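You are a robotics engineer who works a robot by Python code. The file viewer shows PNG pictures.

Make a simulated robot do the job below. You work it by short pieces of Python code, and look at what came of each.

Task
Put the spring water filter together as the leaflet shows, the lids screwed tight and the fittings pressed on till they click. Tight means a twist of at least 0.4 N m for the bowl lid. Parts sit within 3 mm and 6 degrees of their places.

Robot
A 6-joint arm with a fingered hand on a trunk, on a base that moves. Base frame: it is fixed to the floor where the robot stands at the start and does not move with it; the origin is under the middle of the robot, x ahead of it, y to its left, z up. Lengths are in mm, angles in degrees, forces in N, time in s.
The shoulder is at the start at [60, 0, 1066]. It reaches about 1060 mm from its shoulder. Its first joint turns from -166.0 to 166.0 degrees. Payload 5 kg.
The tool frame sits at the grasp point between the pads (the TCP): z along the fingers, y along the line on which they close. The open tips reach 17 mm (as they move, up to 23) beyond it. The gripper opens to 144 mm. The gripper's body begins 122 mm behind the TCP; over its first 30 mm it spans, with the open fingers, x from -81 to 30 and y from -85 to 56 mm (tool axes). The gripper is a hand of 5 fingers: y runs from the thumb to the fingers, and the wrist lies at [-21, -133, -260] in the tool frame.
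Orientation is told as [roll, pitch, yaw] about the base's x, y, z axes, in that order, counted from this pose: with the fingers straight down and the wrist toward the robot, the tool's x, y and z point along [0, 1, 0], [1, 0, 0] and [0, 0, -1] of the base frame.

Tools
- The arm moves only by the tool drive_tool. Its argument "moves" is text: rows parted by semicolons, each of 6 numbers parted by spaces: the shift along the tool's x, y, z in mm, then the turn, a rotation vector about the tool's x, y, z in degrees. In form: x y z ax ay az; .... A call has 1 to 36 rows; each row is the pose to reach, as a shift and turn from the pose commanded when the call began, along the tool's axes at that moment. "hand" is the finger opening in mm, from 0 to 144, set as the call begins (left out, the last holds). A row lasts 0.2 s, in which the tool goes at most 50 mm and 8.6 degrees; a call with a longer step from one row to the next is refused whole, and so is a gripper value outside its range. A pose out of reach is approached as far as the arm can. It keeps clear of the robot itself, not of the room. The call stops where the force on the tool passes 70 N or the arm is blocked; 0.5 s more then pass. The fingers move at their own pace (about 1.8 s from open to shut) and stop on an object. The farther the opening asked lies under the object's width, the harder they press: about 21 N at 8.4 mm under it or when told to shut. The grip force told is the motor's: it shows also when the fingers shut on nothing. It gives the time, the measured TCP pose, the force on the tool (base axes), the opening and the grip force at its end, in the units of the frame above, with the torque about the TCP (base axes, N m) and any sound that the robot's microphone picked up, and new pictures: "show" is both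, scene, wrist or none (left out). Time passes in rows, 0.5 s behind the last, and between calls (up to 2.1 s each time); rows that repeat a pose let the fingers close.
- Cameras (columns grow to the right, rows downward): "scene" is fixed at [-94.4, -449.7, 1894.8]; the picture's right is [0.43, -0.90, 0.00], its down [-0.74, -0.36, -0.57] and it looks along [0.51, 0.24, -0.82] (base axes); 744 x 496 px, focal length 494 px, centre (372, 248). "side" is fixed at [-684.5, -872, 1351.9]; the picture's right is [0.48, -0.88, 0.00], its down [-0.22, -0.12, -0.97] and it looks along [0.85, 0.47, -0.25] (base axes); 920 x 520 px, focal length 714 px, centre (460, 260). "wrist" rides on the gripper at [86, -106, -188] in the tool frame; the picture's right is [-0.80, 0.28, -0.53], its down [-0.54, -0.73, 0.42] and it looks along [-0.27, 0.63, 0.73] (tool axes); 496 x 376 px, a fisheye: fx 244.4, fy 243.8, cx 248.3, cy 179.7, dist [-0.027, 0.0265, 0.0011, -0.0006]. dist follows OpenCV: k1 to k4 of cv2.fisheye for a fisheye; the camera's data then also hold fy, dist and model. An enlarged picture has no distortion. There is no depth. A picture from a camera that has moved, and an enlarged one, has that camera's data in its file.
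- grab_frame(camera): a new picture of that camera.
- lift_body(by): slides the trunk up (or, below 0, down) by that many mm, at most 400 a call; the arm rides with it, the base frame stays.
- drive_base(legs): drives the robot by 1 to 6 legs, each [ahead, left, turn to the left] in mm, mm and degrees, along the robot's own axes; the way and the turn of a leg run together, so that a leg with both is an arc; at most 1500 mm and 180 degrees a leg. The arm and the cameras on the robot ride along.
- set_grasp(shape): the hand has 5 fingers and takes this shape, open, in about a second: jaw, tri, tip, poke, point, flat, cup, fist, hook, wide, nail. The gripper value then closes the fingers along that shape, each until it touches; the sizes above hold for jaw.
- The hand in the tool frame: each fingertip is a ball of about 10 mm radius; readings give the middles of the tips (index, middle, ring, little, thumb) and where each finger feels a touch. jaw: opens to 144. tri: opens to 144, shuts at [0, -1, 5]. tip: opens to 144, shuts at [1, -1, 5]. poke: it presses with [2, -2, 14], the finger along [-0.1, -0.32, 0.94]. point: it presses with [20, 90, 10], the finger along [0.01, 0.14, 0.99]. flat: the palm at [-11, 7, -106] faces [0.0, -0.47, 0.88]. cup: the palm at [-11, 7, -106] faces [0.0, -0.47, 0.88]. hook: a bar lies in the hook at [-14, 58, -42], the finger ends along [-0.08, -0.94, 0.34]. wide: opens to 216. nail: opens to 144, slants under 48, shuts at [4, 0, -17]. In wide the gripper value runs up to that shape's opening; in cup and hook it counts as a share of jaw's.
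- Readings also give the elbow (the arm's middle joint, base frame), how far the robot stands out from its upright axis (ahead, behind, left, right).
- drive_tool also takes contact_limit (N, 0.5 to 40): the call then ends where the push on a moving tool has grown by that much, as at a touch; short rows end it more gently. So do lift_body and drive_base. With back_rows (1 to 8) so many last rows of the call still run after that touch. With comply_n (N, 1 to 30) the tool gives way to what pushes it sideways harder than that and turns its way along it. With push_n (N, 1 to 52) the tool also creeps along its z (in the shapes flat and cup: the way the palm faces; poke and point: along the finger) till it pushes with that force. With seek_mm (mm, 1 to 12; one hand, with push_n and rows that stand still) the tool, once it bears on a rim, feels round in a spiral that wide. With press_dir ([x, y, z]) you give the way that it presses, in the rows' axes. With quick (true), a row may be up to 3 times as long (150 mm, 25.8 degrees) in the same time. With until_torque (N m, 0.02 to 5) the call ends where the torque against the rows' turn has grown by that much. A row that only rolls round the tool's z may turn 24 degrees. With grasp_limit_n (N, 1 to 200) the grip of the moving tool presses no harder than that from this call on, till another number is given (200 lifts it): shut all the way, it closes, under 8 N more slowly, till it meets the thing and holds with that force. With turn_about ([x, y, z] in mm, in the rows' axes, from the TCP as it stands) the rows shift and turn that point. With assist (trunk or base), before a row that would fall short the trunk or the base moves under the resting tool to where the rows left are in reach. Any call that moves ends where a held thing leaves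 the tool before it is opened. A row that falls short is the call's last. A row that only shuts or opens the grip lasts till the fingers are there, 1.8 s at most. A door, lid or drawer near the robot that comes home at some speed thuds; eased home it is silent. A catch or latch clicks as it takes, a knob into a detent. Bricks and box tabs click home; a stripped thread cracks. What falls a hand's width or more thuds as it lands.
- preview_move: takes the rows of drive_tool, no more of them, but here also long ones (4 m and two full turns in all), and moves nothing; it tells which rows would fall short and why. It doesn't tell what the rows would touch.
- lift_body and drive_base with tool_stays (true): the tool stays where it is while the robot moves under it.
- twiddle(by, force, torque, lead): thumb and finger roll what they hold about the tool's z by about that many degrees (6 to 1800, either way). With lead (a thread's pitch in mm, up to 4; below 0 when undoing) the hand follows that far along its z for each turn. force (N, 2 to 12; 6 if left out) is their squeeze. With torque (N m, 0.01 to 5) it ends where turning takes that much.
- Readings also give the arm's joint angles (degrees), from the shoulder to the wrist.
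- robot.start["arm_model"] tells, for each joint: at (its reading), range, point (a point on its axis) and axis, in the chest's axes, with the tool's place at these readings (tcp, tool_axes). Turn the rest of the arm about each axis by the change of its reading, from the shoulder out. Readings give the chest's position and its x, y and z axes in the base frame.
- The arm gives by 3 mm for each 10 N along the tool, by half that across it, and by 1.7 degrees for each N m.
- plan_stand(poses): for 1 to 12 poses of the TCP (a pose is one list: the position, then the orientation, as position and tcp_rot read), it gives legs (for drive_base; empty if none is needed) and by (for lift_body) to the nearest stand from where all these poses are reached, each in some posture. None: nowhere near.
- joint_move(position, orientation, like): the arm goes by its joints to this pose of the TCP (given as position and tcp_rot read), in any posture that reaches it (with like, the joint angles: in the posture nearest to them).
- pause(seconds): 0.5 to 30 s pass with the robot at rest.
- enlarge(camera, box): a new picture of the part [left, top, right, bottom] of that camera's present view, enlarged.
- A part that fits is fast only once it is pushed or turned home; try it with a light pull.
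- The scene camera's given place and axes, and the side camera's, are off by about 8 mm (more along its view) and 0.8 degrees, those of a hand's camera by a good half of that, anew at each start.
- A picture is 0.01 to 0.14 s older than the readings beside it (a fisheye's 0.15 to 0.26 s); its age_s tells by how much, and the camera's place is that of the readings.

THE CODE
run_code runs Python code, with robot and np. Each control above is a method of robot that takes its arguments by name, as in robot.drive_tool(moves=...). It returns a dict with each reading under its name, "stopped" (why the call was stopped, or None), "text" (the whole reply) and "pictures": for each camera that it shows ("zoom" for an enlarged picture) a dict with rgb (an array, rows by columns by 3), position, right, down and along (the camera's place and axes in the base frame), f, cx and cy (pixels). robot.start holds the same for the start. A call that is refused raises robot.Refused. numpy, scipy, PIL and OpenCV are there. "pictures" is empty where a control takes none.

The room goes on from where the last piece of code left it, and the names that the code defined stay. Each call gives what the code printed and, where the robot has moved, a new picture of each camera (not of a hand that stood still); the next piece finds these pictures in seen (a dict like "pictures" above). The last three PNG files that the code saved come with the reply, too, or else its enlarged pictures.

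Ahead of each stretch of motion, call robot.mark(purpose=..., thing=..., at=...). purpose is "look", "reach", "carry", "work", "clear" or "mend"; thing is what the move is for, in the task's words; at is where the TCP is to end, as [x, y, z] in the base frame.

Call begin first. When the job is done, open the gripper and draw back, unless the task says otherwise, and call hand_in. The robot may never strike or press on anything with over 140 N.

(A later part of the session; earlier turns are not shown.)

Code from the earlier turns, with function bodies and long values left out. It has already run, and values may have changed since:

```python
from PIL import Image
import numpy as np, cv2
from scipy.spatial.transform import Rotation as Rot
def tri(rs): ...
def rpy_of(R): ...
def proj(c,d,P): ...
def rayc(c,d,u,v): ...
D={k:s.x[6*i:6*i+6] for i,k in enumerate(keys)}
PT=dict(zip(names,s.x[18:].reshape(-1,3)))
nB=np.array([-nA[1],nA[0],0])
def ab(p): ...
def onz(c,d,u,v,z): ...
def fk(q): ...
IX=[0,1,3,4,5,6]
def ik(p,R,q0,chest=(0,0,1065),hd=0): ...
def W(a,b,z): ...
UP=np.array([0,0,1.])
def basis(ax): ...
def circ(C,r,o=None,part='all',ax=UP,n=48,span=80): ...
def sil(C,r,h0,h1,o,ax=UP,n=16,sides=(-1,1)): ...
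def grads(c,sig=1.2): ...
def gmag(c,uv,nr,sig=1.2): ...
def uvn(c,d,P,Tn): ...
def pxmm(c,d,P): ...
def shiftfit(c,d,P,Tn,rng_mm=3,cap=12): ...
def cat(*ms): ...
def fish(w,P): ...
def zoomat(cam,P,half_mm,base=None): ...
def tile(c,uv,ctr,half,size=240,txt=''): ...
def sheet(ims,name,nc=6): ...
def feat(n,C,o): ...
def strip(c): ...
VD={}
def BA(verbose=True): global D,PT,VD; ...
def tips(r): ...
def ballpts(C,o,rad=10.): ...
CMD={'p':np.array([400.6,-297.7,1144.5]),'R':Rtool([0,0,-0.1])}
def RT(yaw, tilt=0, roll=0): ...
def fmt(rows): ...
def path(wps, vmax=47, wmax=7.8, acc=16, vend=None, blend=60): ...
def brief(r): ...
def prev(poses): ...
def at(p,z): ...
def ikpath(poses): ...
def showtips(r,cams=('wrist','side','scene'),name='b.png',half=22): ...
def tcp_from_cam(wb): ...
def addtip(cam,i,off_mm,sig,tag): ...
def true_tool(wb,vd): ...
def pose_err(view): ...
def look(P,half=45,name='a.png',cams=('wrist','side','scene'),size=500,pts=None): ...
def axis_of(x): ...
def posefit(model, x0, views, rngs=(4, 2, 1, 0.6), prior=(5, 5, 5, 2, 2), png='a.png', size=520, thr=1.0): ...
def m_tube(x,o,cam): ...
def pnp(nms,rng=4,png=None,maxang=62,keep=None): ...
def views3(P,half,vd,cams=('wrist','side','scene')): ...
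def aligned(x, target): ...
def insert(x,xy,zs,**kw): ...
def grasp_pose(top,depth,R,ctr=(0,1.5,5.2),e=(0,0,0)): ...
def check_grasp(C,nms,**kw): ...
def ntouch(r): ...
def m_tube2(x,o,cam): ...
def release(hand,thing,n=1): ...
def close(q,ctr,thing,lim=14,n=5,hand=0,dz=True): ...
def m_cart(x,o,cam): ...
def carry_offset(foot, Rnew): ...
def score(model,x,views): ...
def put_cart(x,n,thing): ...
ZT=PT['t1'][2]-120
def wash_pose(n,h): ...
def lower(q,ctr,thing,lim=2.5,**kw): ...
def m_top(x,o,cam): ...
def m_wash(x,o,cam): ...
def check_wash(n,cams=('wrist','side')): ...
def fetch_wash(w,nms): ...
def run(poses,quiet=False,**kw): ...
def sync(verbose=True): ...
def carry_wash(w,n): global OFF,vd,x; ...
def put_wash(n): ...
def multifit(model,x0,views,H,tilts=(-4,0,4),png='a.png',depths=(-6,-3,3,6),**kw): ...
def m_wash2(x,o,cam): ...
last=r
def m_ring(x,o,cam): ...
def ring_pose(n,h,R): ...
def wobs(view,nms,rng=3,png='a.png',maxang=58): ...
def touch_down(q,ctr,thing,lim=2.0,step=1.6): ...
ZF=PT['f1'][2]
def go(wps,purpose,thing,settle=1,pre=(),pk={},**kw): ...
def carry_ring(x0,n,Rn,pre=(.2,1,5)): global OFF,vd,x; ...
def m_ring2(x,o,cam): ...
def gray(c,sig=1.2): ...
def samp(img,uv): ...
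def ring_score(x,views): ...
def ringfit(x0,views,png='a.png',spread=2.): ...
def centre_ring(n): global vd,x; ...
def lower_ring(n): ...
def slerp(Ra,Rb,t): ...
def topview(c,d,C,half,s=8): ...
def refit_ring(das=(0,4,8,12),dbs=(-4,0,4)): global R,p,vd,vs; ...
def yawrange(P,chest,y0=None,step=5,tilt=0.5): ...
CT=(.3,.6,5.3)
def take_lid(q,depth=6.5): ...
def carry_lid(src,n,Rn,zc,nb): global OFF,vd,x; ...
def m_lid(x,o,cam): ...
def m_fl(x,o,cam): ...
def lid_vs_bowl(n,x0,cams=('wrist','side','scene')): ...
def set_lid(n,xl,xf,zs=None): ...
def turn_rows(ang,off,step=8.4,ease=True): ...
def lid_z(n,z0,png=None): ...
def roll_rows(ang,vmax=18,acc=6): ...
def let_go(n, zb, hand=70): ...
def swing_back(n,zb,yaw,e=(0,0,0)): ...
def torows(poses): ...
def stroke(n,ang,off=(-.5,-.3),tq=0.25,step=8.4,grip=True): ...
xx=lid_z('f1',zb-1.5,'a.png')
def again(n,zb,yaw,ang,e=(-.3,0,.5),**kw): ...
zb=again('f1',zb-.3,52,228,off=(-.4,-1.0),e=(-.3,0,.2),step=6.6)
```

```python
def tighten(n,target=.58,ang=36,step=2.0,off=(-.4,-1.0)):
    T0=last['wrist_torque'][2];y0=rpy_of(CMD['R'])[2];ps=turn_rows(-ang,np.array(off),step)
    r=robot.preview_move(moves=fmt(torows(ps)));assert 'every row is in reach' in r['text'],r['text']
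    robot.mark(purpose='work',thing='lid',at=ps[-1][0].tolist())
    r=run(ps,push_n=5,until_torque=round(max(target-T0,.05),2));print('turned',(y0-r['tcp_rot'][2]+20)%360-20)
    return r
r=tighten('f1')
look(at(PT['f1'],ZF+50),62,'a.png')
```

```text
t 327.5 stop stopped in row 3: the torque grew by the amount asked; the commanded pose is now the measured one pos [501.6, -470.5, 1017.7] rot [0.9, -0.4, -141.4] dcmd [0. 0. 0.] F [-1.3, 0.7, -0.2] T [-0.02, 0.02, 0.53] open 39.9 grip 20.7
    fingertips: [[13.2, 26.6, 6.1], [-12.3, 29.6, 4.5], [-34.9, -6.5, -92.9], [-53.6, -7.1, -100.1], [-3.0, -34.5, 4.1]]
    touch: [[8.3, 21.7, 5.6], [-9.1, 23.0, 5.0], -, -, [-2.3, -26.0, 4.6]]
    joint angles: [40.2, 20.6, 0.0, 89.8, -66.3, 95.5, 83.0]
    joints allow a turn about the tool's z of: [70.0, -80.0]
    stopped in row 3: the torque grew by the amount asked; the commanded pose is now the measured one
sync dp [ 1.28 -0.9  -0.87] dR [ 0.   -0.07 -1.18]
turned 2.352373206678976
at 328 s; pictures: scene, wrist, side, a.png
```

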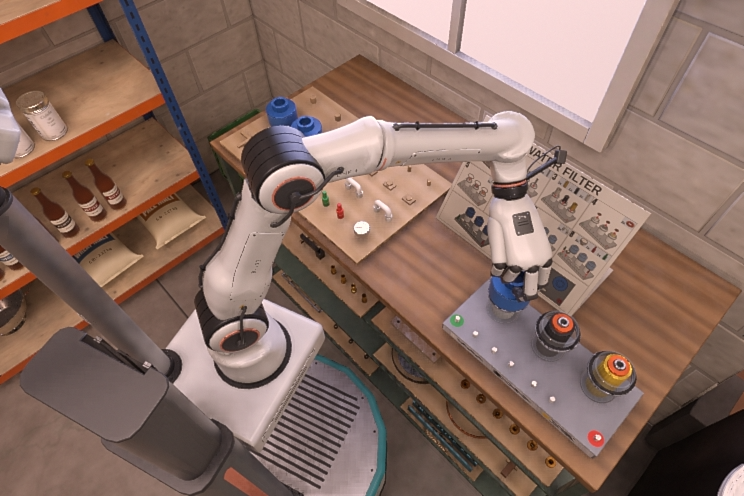

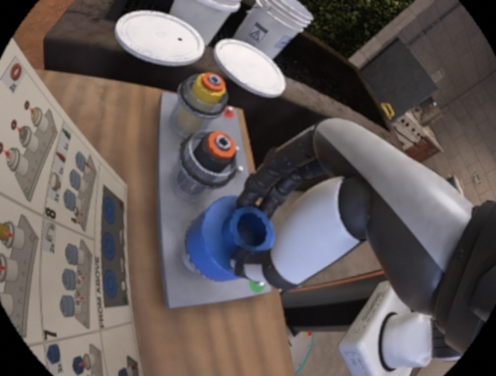

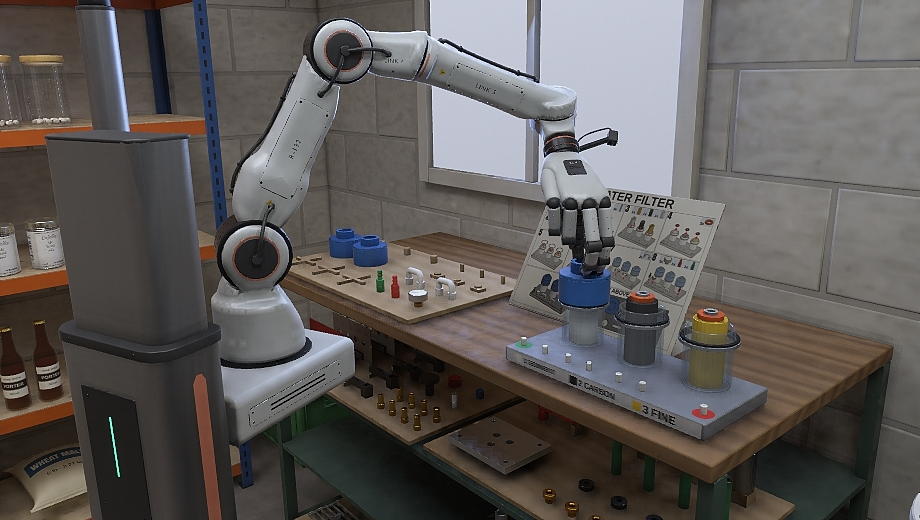

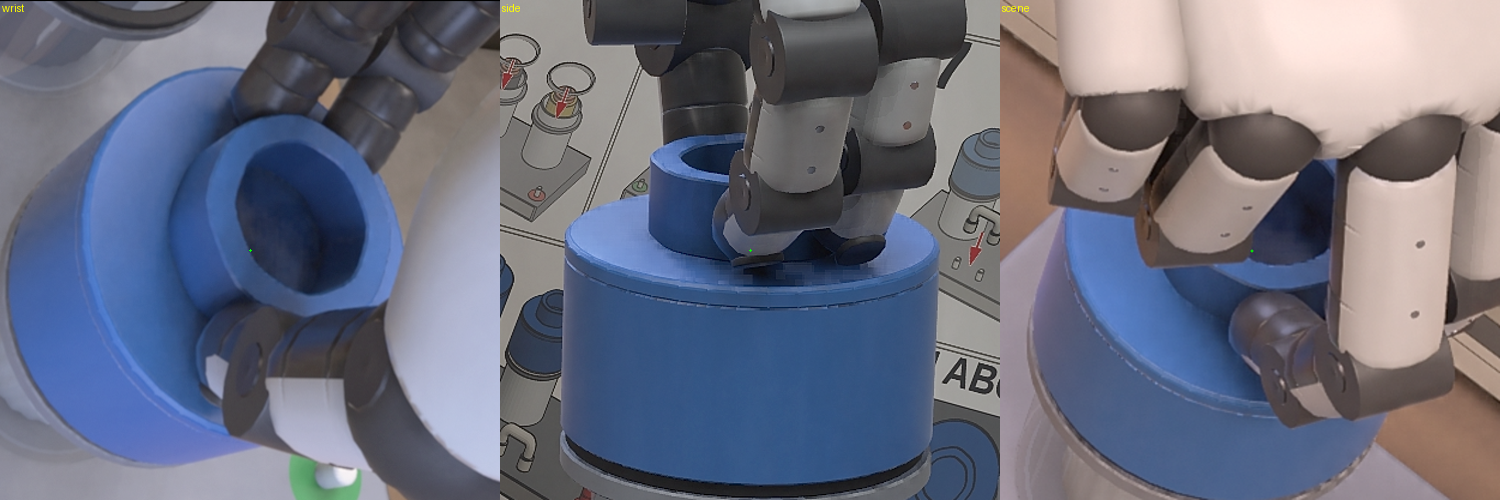

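```python
r=tighten('f1',target=.66,ang=8,step=1.0)
print(lid_z('f1',ZF+4.2))
```

```text
t 328.5 stop stopped in row 3: the torque grew by the amount asked; the commanded pose is now the measured one pos [501.6, -470.4, 1017.6] rot [0.9, -0.4, -141.5] dcmd [0. 0. 0.] F [-3.2, 2.1, 1.6] T [-0.01, -0.06, 0.57] open 40.0 grip 20.7
    fingertips: [[13.2, 26.6, 6.1], [-12.3, 29.6, 4.5], [-34.9, -6.5, -92.9], [-53.6, -7.1, -100.1], [-2.3, -34.8, 4.1]]
    touch: [[8.4, 21.5, 6.4], [-8.2, 23.6, 4.7], -, -, [-0.9, -27.1, 4.3]]
    joint angles: [40.2, 20.7, 0.0, 89.7, -66.3, 95.7, 82.9]
    joints allow a turn about the tool's z of: [70.0, -80.0]
    stopped in row 3: the torque grew by the amount asked; the commanded pose is now the measured one
sync dp [ 1.57 -1.11 -0.77] dR [-0.02 -0.04 -0.93]
turned -1.077960605857868
lid bottom over flange 4.67 [-0.03 -0.05  4.67  0.31 -0.92] score 3.78
[ 502.35 -468.11  950.21    0.31   -0.92]
at 328 s; pictures: scene, wrist, side, 1383_zoom.png
```

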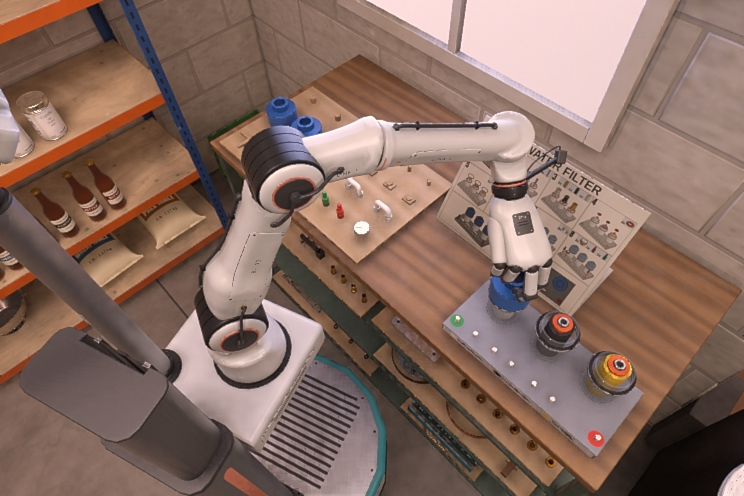

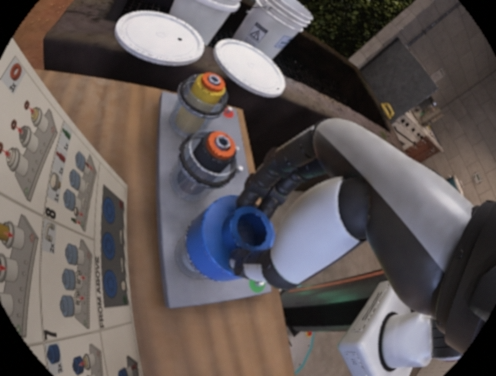

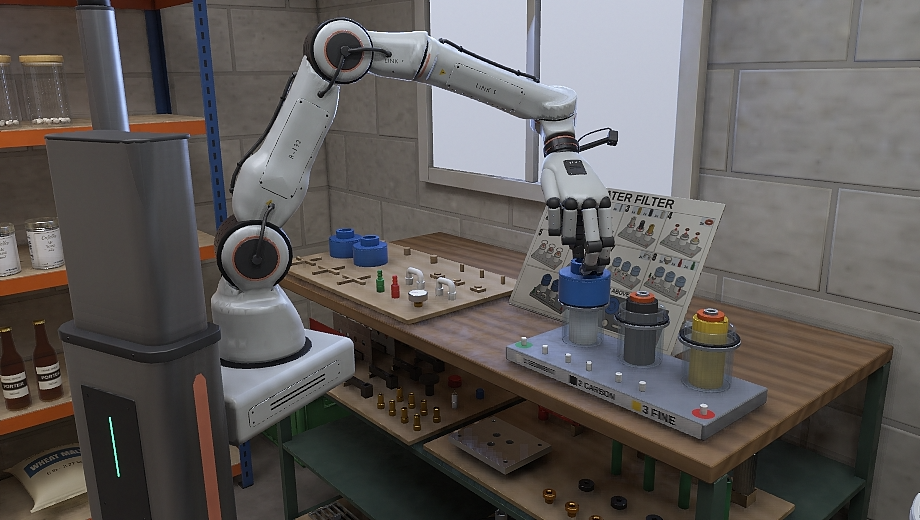

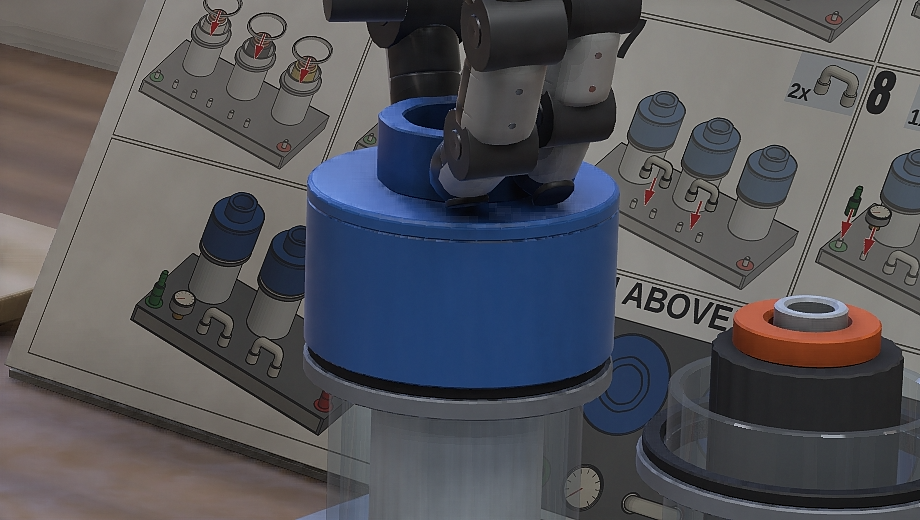

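```python
ch=np.array(last['chest position']);print(ch,ab(ch))
for sh in(0,130,180,230):
    c2=ch-nB*sh
    for n in('f2','f3'):
        ys,Q=yawrange(at(PT[n],1020),c2);print(sh,n,ys[0],ys[-1],Q[2][IX].round(0),Q[-3][IX].round(0),'maxstep',np.abs(np.diff(Q[2:-2],axis=0)).max(0)[IX].round(0))
    for nm,P,yaw in[('l2',at(PT['l2'],925),25),('ga',at(PT['ga'],885),-110.6),('gr',at(PT['gr'],880),-110.6),('U',W(640,235,885),-110.6),('U',W(640,145,885),-110.6),('s0',at(PT['s0'],895),-110.6),('s1',at(PT['s1'],895),-110.6),('s6',at(PT['s6'],895),-110.6)]:
        az=np.degrees(np.arctan2(P[1]-c2[1],P[0]-c2[0]-60));rel=yaw-az
        q,e=ik(P,RT(yaw,.5),[-az-10,20,0,100,-70 if rel<-20 else 20,60,40 if rel<-20 else -20],c2);print('   ',nm,q[IX].round(0),round(e,1))
```

```text
[ 104.6   -5.5 1066.4] [  99.84   31.68 1066.4 ]
0 f2 -190 45 [ 52.  49.  45. -83. 139.  71.] [  74.   48.   46.   -6.  121. -149.] maxstep [ 1.  3.  5.  8.  7. 12.]
0 f3 -160 0 [ 60.  50.  44. -71. 106.  59.] [  81.   49.   46.   10.   89. -103.] maxstep [ 1.  3.  6.  6.  7. 10.]
    l2 [-17.  27.  95.   7.  25. -25.] 0.0
    ga [ -9.  13. 122. -58.  83. 115.] 0.0
    gr [-23.  24. 105. -55.  95. 117.] 0.0
    U [-14.  29.  97. -59.  94. 109.] 0.0
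    U [ -6.  23. 107. -60.  86. 109.] 0.0
    s0 [ 40.   4. 131. -68.  53.  96.] 0.0
    s1 [ 47.   7. 128. -68.  49.  93.] 0.0
    s6 [ 74.  35.  87. -51.  39.  56.] 0.0
130 f2 -205 60 [ 45.  41.  59. -79. 148.  88.] [  65.   33.   71.   -4.  114. -156.] maxstep [ 2.  2.  3.  9.  5. 13.]
130 f3 -190 50 [ 52.  48.  47. -83. 138.  72.] [  73.   50.   43.  -10.  126. -155.] maxstep [ 1.  3.  5.  8.  7. 12.]
    l2 [-26.  40.  73. -10.  34.  -7.] 0.0
    ga [-22.  23. 107. -56.  94. 116.] 0.0
    gr [-32.  38.  84. -57. 109. 114.] 0.0
    U [-23.  42.  77. -61. 109. 106.] 0.0
    U [-17.  33.  92. -59.  98. 109.] 0.0
    s0 [ 20.   1. 134. -65.  66. 105.] 0.0
    s1 [ 28.   1. 134. -67.  60. 101.] 0.0
    s6 [ 65.  21. 108. -62.  39.  75.] 0.0
180 f2 -215 65 [ 43.  39.  62. -77. 154.  96.] [  61.   29.   77.   -3.  112. -157.] maxstep [ 2.  2.  3.  9.  5. 13.]
180 f3 -195 55 [ 49.  44.  53. -81. 141.  78.] [  70.   43.   56.   -8.  121. -157.] maxstep [ 1.  2.  4.  8.  6. 12.]
    l2 [-29.  47.  61. -14.  40.  -4.] 0.0
    ga [-26.  27. 100. -55.  99. 116.] 0.0
    gr [-34.  44.  73. -59. 116. 110.] 0.0
    U [-26.  48.  66. -64. 117. 102.] 0.0
    U [-21.  37.  84. -60. 104. 107.] 0.0
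    s0 [ 12.   2. 134. -63.  71. 107.] 0.0
    s1 [ 20.   1. 135. -65.  65. 104.] 0.0
    s6 [ 61.  16. 115. -65.  41.  81.] 0.0
230 f2 -270 70 [ 50.  36.  67. -36. 142. 156.] [  57.   26.   82.   -3.  111. -158.] maxstep [ 2.  2.  2.  9.  5. 13.]
230 f3 -200 60 [ 46.  41.  58. -79. 144.  85.] [  67.   37.   65.   -6.  118. -158.] maxstep [ 2.  2.  3.  9.  6. 13.]
    l2 [-31.  57.  45. -19.  48.  -3.] 0.0
    ga [-29.  33.  92. -56. 104. 115.] 0.0
    gr [-37.  52.  59. -64. 126. 105.] 0.0
    U [-29.  56.  52. -69. 127.  96.] 0.0
    U [-24.  43.  75. -61. 110. 105.] 0.0
    s0 [  4.   3. 132. -62.  75. 110.] 0.0
    s1 [ 12.   2. 134. -64.  70. 107.] 0.0
    s6 [ 56.  12. 120. -67.  43.  86.] 0.0
at 328 s; pictures: none, as the robot has not moved
```

```python
ZU={}
for nm,P in(('uA',W(640,235,880)),('uB',W(640,145,880))):
    ZU[nm]=look(P,48,nm+'.png',cams=('side','scene'),size=760)
zl=zoomat('side',W(790,-270,930),120);Image.fromarray(zl['rgb']).save('c.png')
```

```text
at 328 s; pictures: uA.png, uB.png, c.png
```

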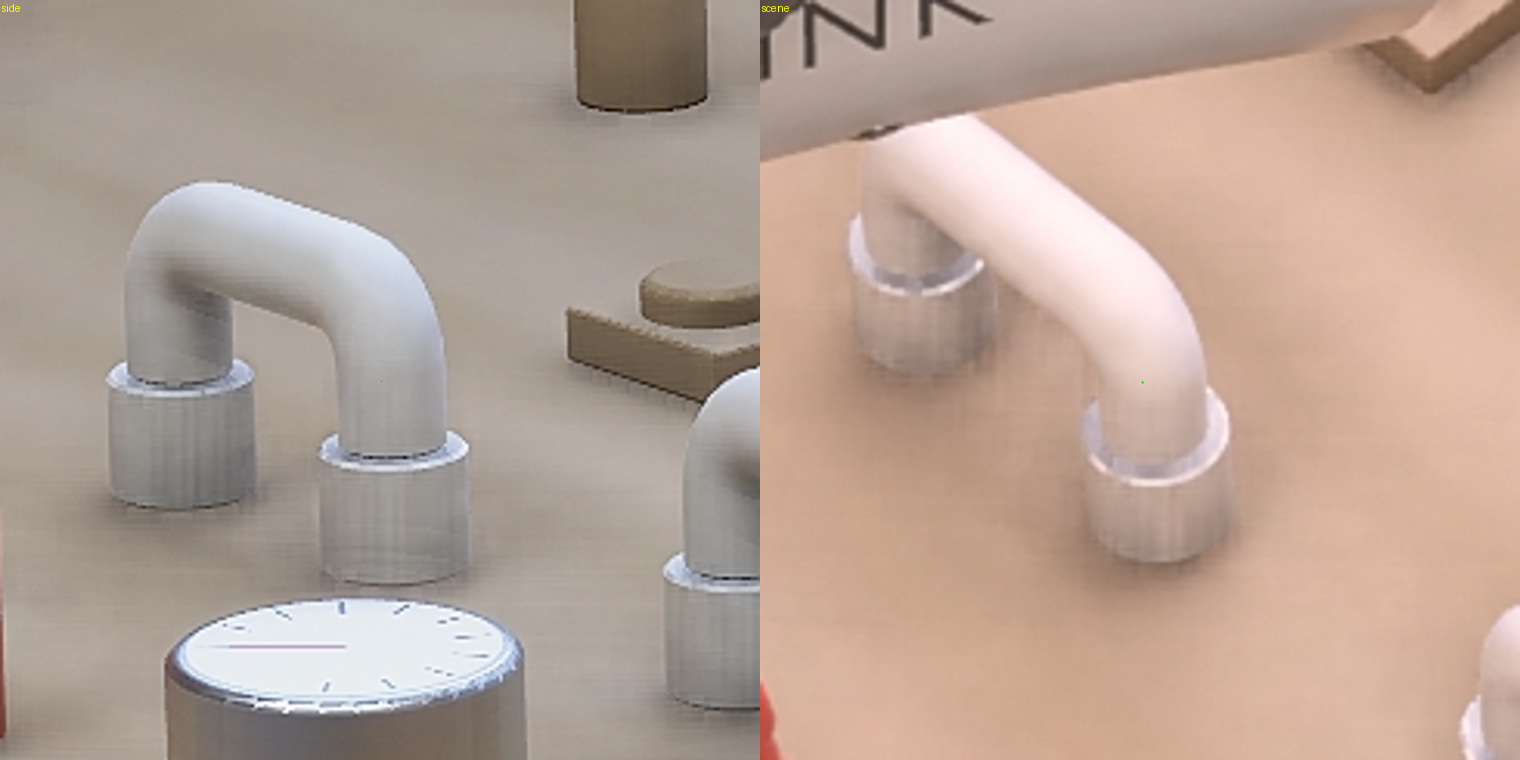

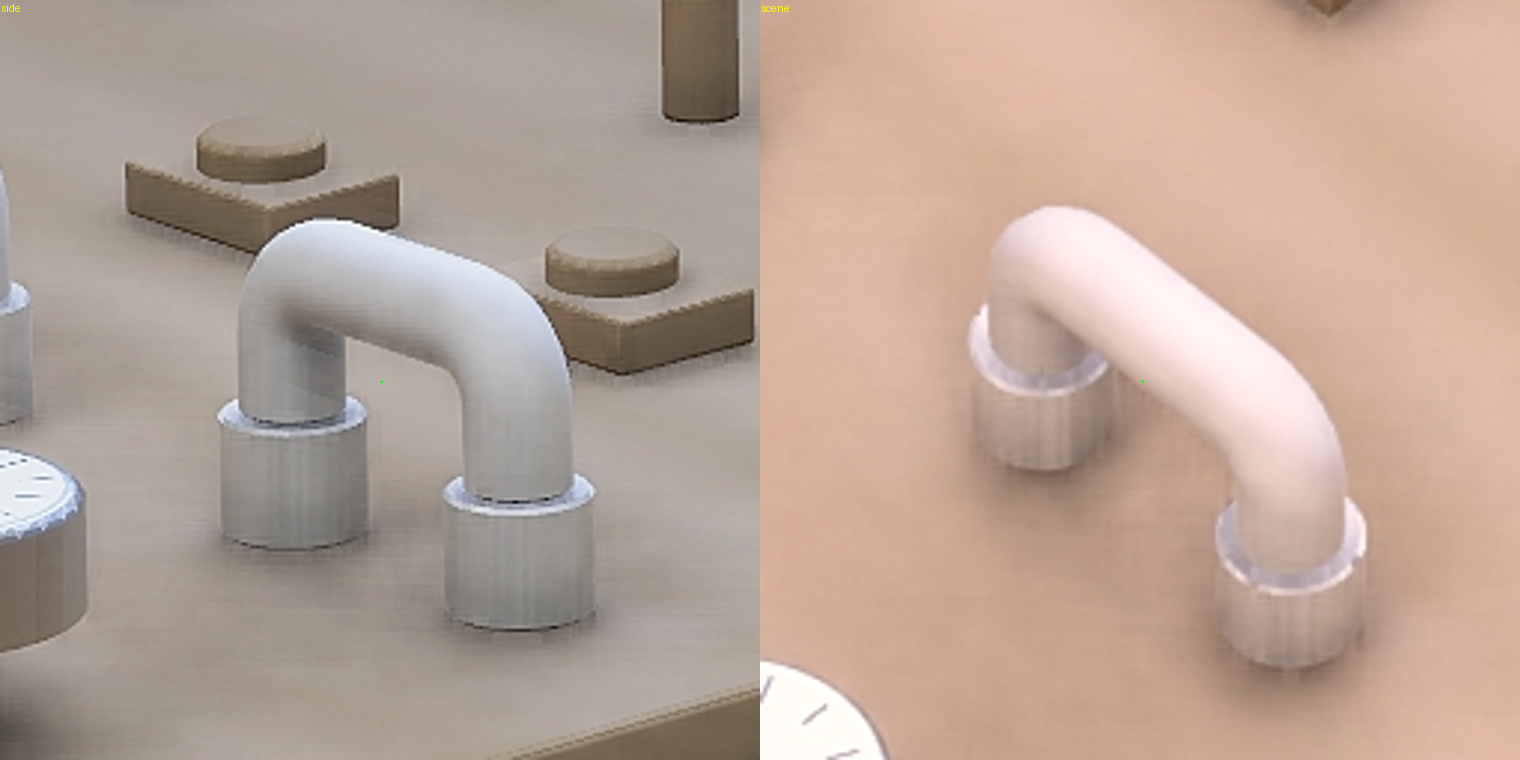

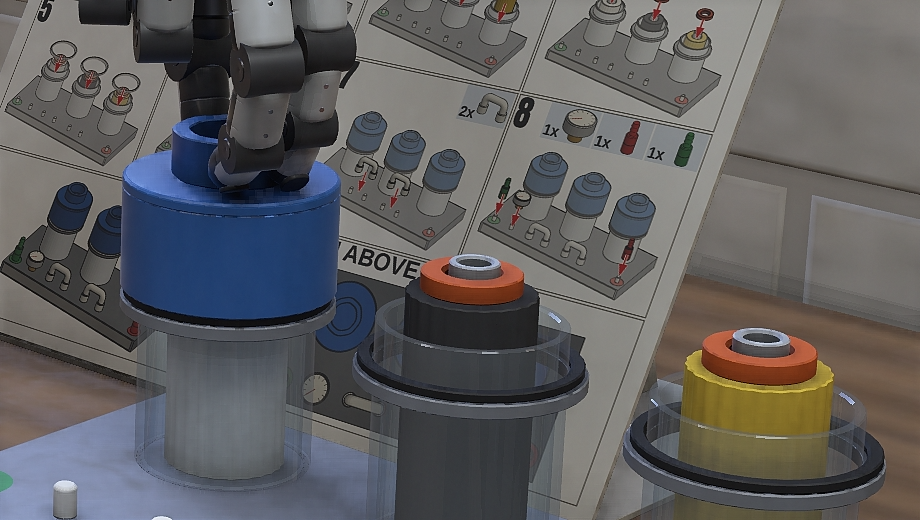

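```python
US=dict(hs=16.,zb=38.,rb=10.,rt=7.,rs=9.5,sp=45.)
def u_axes(x):
    Rt=Rot.from_rotvec(np.radians([x[3],x[4],0])).as_matrix();e=Rt@Rot.from_euler('z',x[5],degrees=True).apply(nB);return e,Rt@UP
def m_u(x,o,cam,S=None):
    S=S or US;C=x[:3];e,ax=u_axes(x);h=S['sp']/2;ms=[]
    for sg in(-1,1):
        c=C+sg*h*e
        ms+=[sil(c,S['rs'],2,S['hs']-2,o,ax,n=7),circ(c+ax*.2,S['rs']-.1,o,'near',ax,n=24),circ(c+ax*(S['hs']-.3),S['rs']-.1,o,'near',ax,n=20)]
    cl=[];tn=[]
    for z in np.linspace(S['hs']+4,S['zb']-S['rb'],5,endpoint=False):
        for sg in(-1,1): cl.append(C+sg*h*e+ax*z);tn.append(ax)
    for t in np.radians([0,15,30,45,60,75]):
        for sg in(-1,1): cl.append(C+sg*(h-S['rb']+S['rb']*np.cos(t))*e+ax*(S['zb']-S['rb']+S['rb']*np.sin(t)));tn.append(-sg*np.sin(t)*e+np.cos(t)*ax)
    for s in np.linspace(-1,1,10): cl.append(C+s*(h-S['rb'])*e+ax*S['zb']);tn.append(e)
    cl=np.array(cl);tn=np.array(tn);v=o-cl;v-=tn*(v*tn).sum(1,keepdims=True);dd=np.linalg.norm(v,axis=1,keepdims=True);v/=dd;w=np.cross(tn,v);c=S['rt']/dd
    for sg in(-1,1): ms.append((cl+S['rt']*(c*v+sg*np.sqrt(1-c*c)*w),tn))
    return cat(*ms)
def m_us(x,o,cam): return m_u(x[:6],o,cam,dict(hs=x[6],zb=x[7],rb=x[8],rt=x[9],rs=x[10],sp=x[11]))
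vsU={nm:[(ZU[nm][c],D[c]) for c in('side','scene')] for nm in ZU}
XU={}
for nm in('uB','uA'):
    z=ZU[nm]['side'];c0=proj(z,D['side'],W(640,235 if nm=='uA' else 145,880))[0];k=48*pxmm(z,D['side'],W(640,235 if nm=='uA' else 145,880))/380
    z2=ZU[nm]['scene'];c2=proj(z2,D['scene'],W(640,235 if nm=='uA' else 145,880))[0];k2=48*pxmm(z2,D['scene'],W(640,235 if nm=='uA' else 145,880))/380
    px={'uA':[((182,488),(926-760,325)),((395,562),(1160-760,510))],'uB':[((295,528),(1044-760,420)),((521,608),(1292-760,612))]}[nm]
    Ps=[tri([rayc(z,D['side'],*(c0+(np.array(a)-380)*k)),rayc(z2,D['scene'],*(c2+(np.array(b)-380)*k2))]) for a,b in px]
    print(nm,[(ab(p).round(1),e) for p,e in Ps])
    C=at((Ps[0][0]+Ps[1][0])/2,ZT)
    x,sd=posefit(m_us,np.r_[C,0,0,0,16,38,10,7,9.5,45],vsU[nm],rngs=(3,2,1,.6),prior=(5,5,.3,.1,.1,5,2,3,3,.5,.3,1),png=nm+'.png',size=700)
    print(nm,ab(x[:3]),x[3:]);XU[nm]=x
```

```text
uB [(array([640. , 163. , 856.2]), [0.1, 0.1]), (array([640.7, 118.4, 856. ]), [0.1, 0.1])]
uB [640.72 141.6  856.29] [ 0.02  0.04  0.03 14.95 35.55  9.64  6.84  9.36 44.97]
uA [(array([639.8, 277.7, 856.4]), [0.1, 0.1]), (array([640.1, 233.1, 856.4]), [0.0, 0.0])]
uA [640.96 256.68 855.49] [ 0.02 -0.01 -0.35 15.69 36.08 10.04  6.83  9.31 45.79]
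at 328 s; pictures: uB.png, uA.png
```

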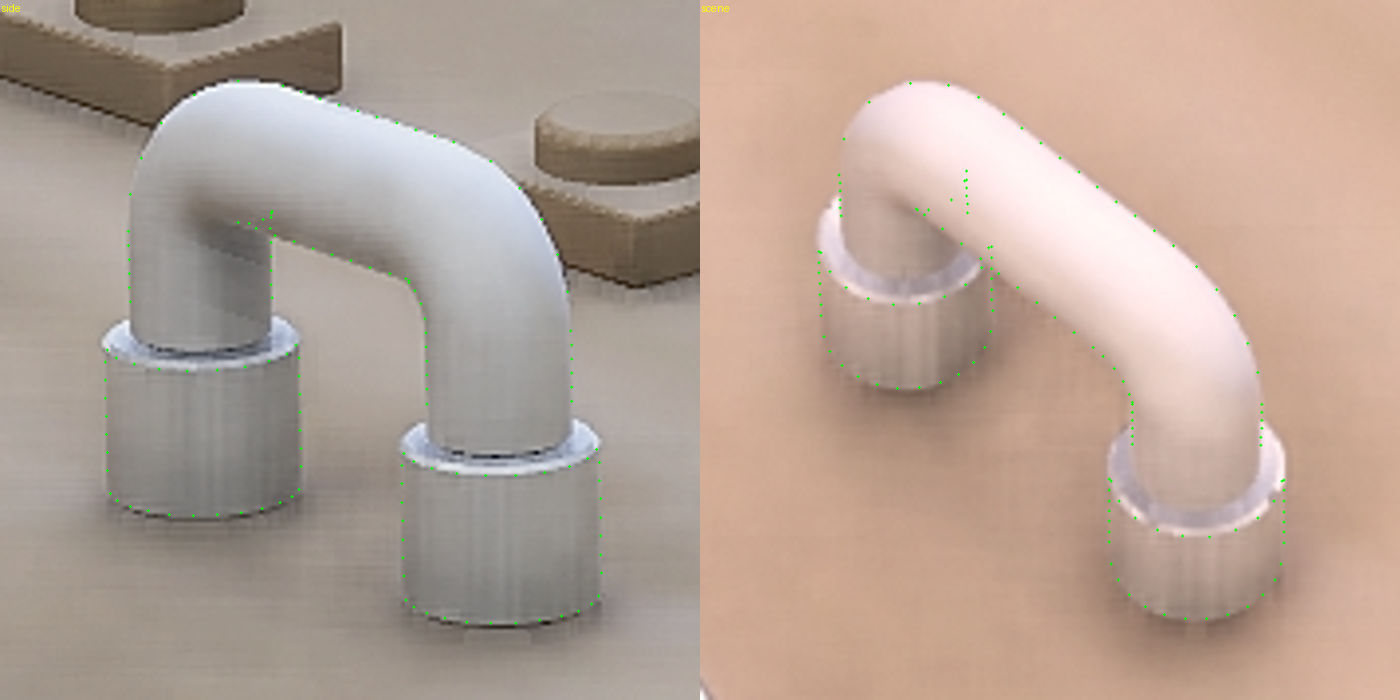

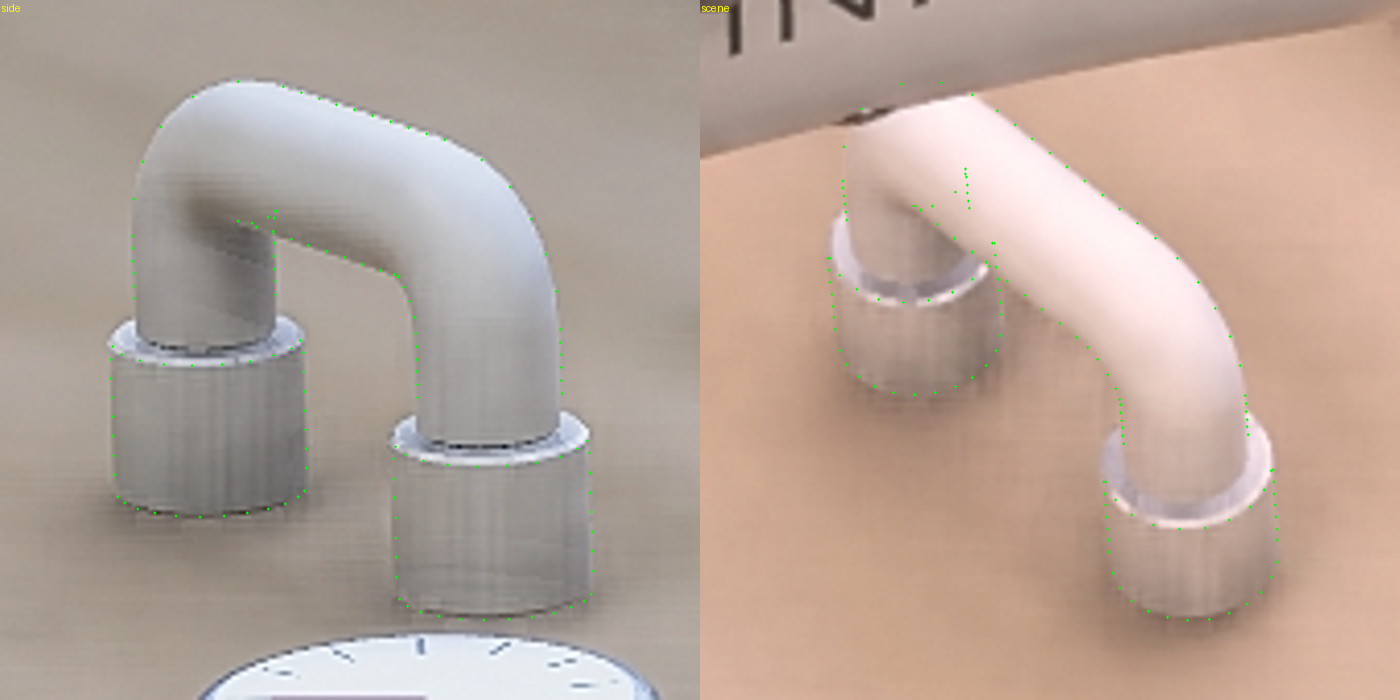

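```python
US=dict(hs=15.2,zb=35.7,rb=10.,rt=6.9,rs=9.4,sp=45.)
PT['uA']=W(640.3,256.2,ZT);PT['uB']=W(640.6,141.4,ZT)
ZL=ZF+4.1
let_go('f1',ZL+2,hand=72)
p0=CMD['p'].copy();RL=RT(34,.5)
tg=grasp_pose(PT['l1'],-19,RL,CT,e=(-1,-.5,0))
wps=[(at(p0,1065),None,30),(at(tg,1040),RL,80),(tg,RL)]
ikpath(path(wps))
r=go(wps,'reach','lid',settle=2,pre=(3,),pk=dict(wmax=8.3))
q,vd=check_grasp(PT['l1'],['l2','l1','gr','re'],png='a.png')
look(at(PT['f1'],ZF+25),70,'b.png',cams=('side','scene'))
```

```text
let go 329.6 66.8 None [502.5, -472.2, 1023.0] [-0.2, 0.7, 0.0] None
q min [-23.72  -3.41  69.71 -68.17  38.   -27.73   0.  ] max [ 40.21  38.93 114.35   1.8  100.96  81.28   0.  ] step [ 4.27  6.12  7.28  6.79  4.06 11.38  0.  ]
t 336.2 stop None pos [859.8, 348.9, 949.6] rot [0.1, -0.7, 33.9] dcmd [-1.13 -0.47 -0.26] F [-0.9, -0.6, 0.6] T [0.0, 0.0, 0.02] open 71.9 grip 0.1
    mean force: [-0.08, -0.21, -0.15]
    fingertips: [[12.2, 46.0, 6.0], [-11.7, 45.8, 6.7], [-35.1, -9.9, -79.7], [-51.2, -11.7, -88.1], [0.7, -46.8, 4.6]]
    joint angles: [-23.6, 38.3, 0.0, 72.6, 2.3, 37.7, -28.0]
    joints allow a turn about the tool's z of: [90.0, -50.0]
pnp [-0.71  0.9  -0.4  -0.06 -0.06 -0.04] {'l2': 0.5, 'l1': 0.9}
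true-cmd [-2.57  0.49 -0.4 ] part in tool [-1.43  1.12 23.91]
at 336 s; pictures: scene, wrist, side, a.png, b.png
```

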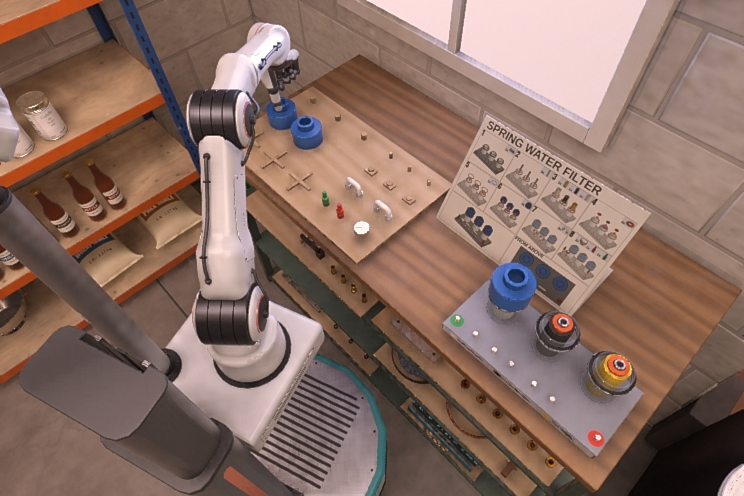

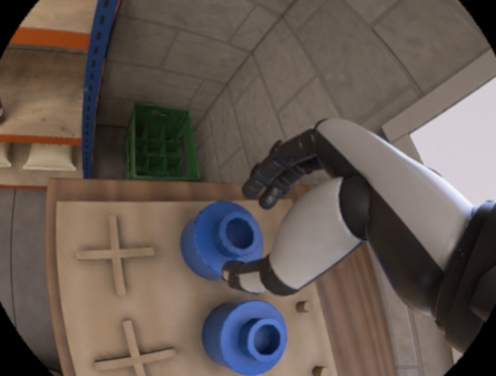

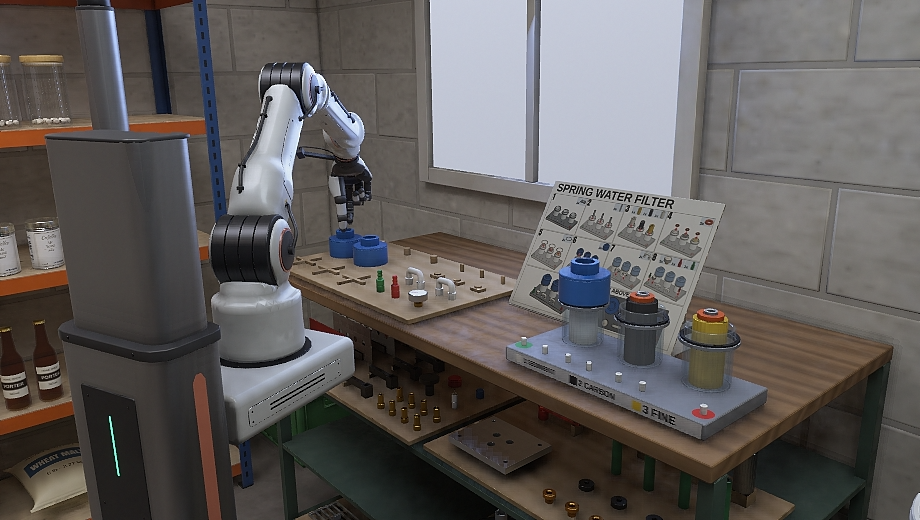

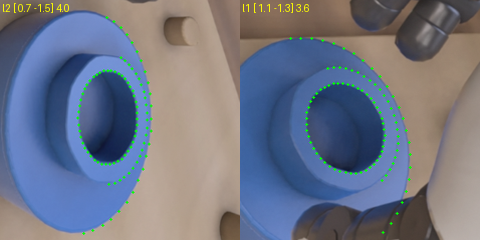

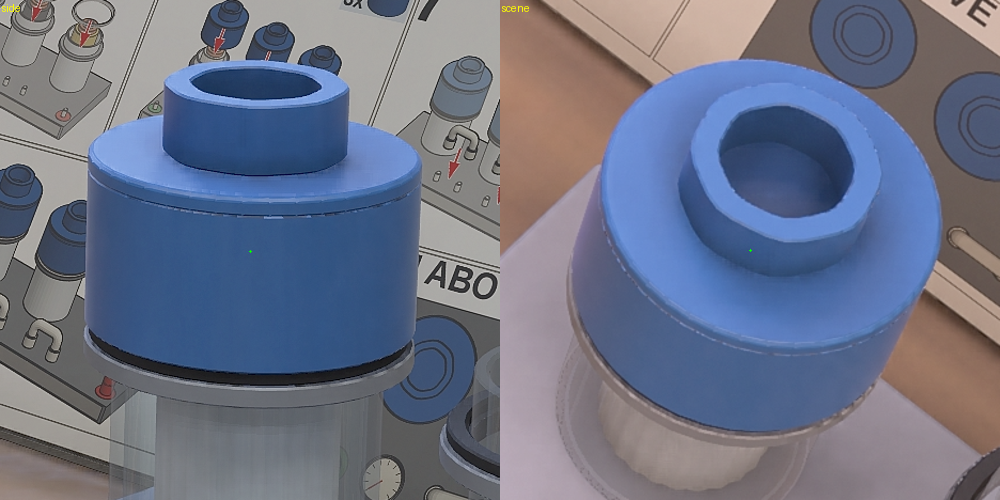

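```python
r=take_lid(q)
assert ntouch(r)>=2 and 38<r['opening']<50
Rn=RT(30,.5);foot0=at(PT['l1'],ZT);p0=CMD['p'].copy();OFF0=CMD['R'].T@(p0-foot0)
SH=170
tg=at(PT['f3'],1042)+nB*SH+Rn@OFF0
wps=[(at(p0,1040),None,70),(W(620,0,tg[2]),Rn,120),(tg,Rn)]
ikpath(path(wps))
r=go(wps,'carry','lid',pre=(.5,3,9),settle=0)
```

```text
None [862.0, 348.8, 924.8] 62.5 None
t 339.8 stop None pos [862.0, 348.8, 924.6] rot [0.1, -0.5, 34.0] dcmd [-0.51  0.46 -0.16] F [0.1, -0.3, 0.2] T [-0.02, 0.04, 0.0] open 39.6 grip 21.2
    mean force: [-0.22, 0.02, 0.2]
    fingertips: [[13.2, 26.2, 6.9], [-11.4, 25.9, 4.5], [-35.1, -10.7, -86.8], [-51.7, -10.5, -95.4], [0.2, -37.1, 3.8]]
    touch: [[10.0, 18.8, 6.3], [-8.6, 20.0, 4.6], -, -, [-1.2, -29.0, 5.0]]
    joint angles: [-23.4, 40.1, 0.0, 73.4, 4.2, 34.9, -28.6]
    joints allow a turn about the tool's z of: [90.0, -50.0]
q min [ -23.44   -5.64   49.77   -5.3    36.4  -140.84    0.  ] max [ 72.05  39.24 110.36  18.13 122.49 -28.14   0.  ] step [6.33 6.38 9.41 3.28 5.64 6.74 0.  ]
t 346.6 stop None pos [477.7, -544.2, 1109.6] rot [0.0, -0.6, 29.9] dcmd [ 0.96 -0.16 -0.87] F [0.0, 0.6, -2.3] T [0.01, 0.0, 0.02] open 38.3 grip 21.6
    fingertips: [[13.2, 26.2, 6.9], [-12.5, 25.8, 5.1], [-35.5, -6.0, -92.9], [-51.2, -8.5, -100.3], [0.7, -36.9, 3.8]]
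    touch: [[10.8, 18.6, 6.2], [-8.6, 19.2, 4.9], -, -, [0.5, -28.3, 4.0]]
    joint angles: [71.8, 37.8, 0.0, 51.1, -4.6, 121.3, -140.4]
    joints allow a turn about the tool's z of: [210.0, -10.0]
at 347 s; pictures: scene, wrist, side
```

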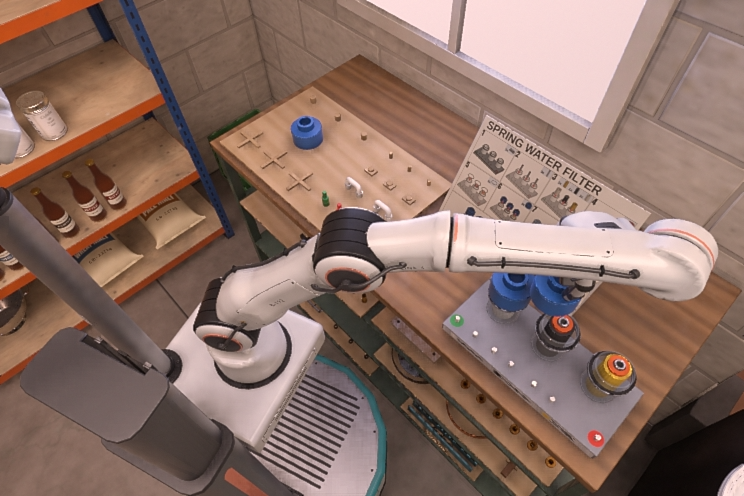

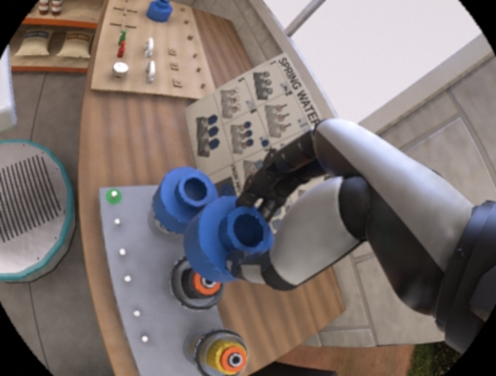

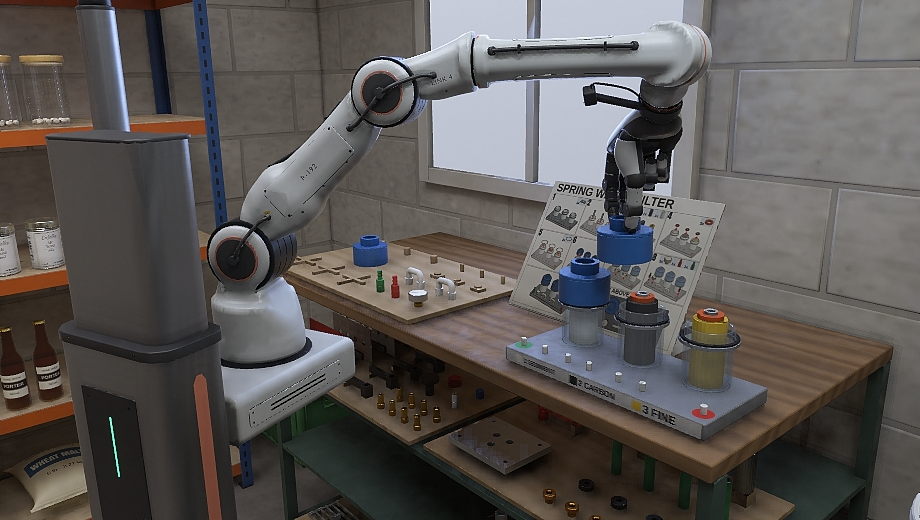

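```python
robot.mark(purpose='carry',thing='lid',at=(CMD['p']-nB*SH).tolist())
r=robot.drive_base(legs=[[-63,-158,0]]);last=r
print(r['text']);sync()
print(ab(np.r_[r['robot x, y, heading'][:2],0]),ab(CMD['p']))
VD.keys()
vd=pnp(['dr','s3','s4','s5','s6','f2','s2'],png='a.png',maxang=62)
wb=robot.grab_frame(camera='wrist')['pictures']['wrist'];pt,Rt=true_tool(wb,vd);print('true-cmd',pt-CMD['p'],rpy_of(Rt),rpy_of(CMD['R']))
```

```text
t: 348.4
position: [415.5, -702.3, 1108.8]
tcp_rot: [0.0, -0.6, 30.0]
contact_force: [0.9, -0.1, -0.9]
wrist_torque: [0.02, 0.0, -0.02]
opening: 38.2
grip_force: 21.0
shape: tri
fingertips: [[13.2, 26.2, 6.9], [-12.5, 25.8, 5.1], [-35.5, -6.0, -92.9], [-51.2, -8.5, -100.3], [0.7, -36.9, 3.8]]
touch: [[10.2, 18.8, 6.4], [-9.0, 20.1, 5.1], -, -, [0.5, -29.0, 4.4]]
joint angles: [71.8, 37.7, 0.0, 51.2, -4.6, 121.3, -140.4]
elbow: [179.3, -396.7, 1321.4]
trunk travel left (down, up): [-475.0, 115.0]
robot x, y, heading: [41.9, -164.1, 0.0]
stands out: [454.0, 319.0, 319.0, 691.0]
chest position: [42.4, -164.3, 1066.3]
chest axes: [[1.0, 0.0014, -0.0003], [-0.0014, 1.0, 0.0016], [0.0003, -0.0016, 1.0]]
sync dp [ -61.48 -157.72   -1.37] dR [-0.03 -0.07  0.07]
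[  96.99 -138.84    0.  ] [ 635.74 -510.63 1109.1 ]
pnp [-0.43 -0.81  0.81  0.11  0.01  0.07] {'dr': 1.0, 's3': 0.5, 's4': 1.0, 's5': 1.0, 's6': 2.2, 'f2': 2.8, 's2': 0.4}
true-cmd [ 0.71  0.96 -0.11] [ 0.02 -0.72 30.13] [-0.07 -0.55 30.07]
at 348 s; pictures: scene, wrist, side, a.png
```

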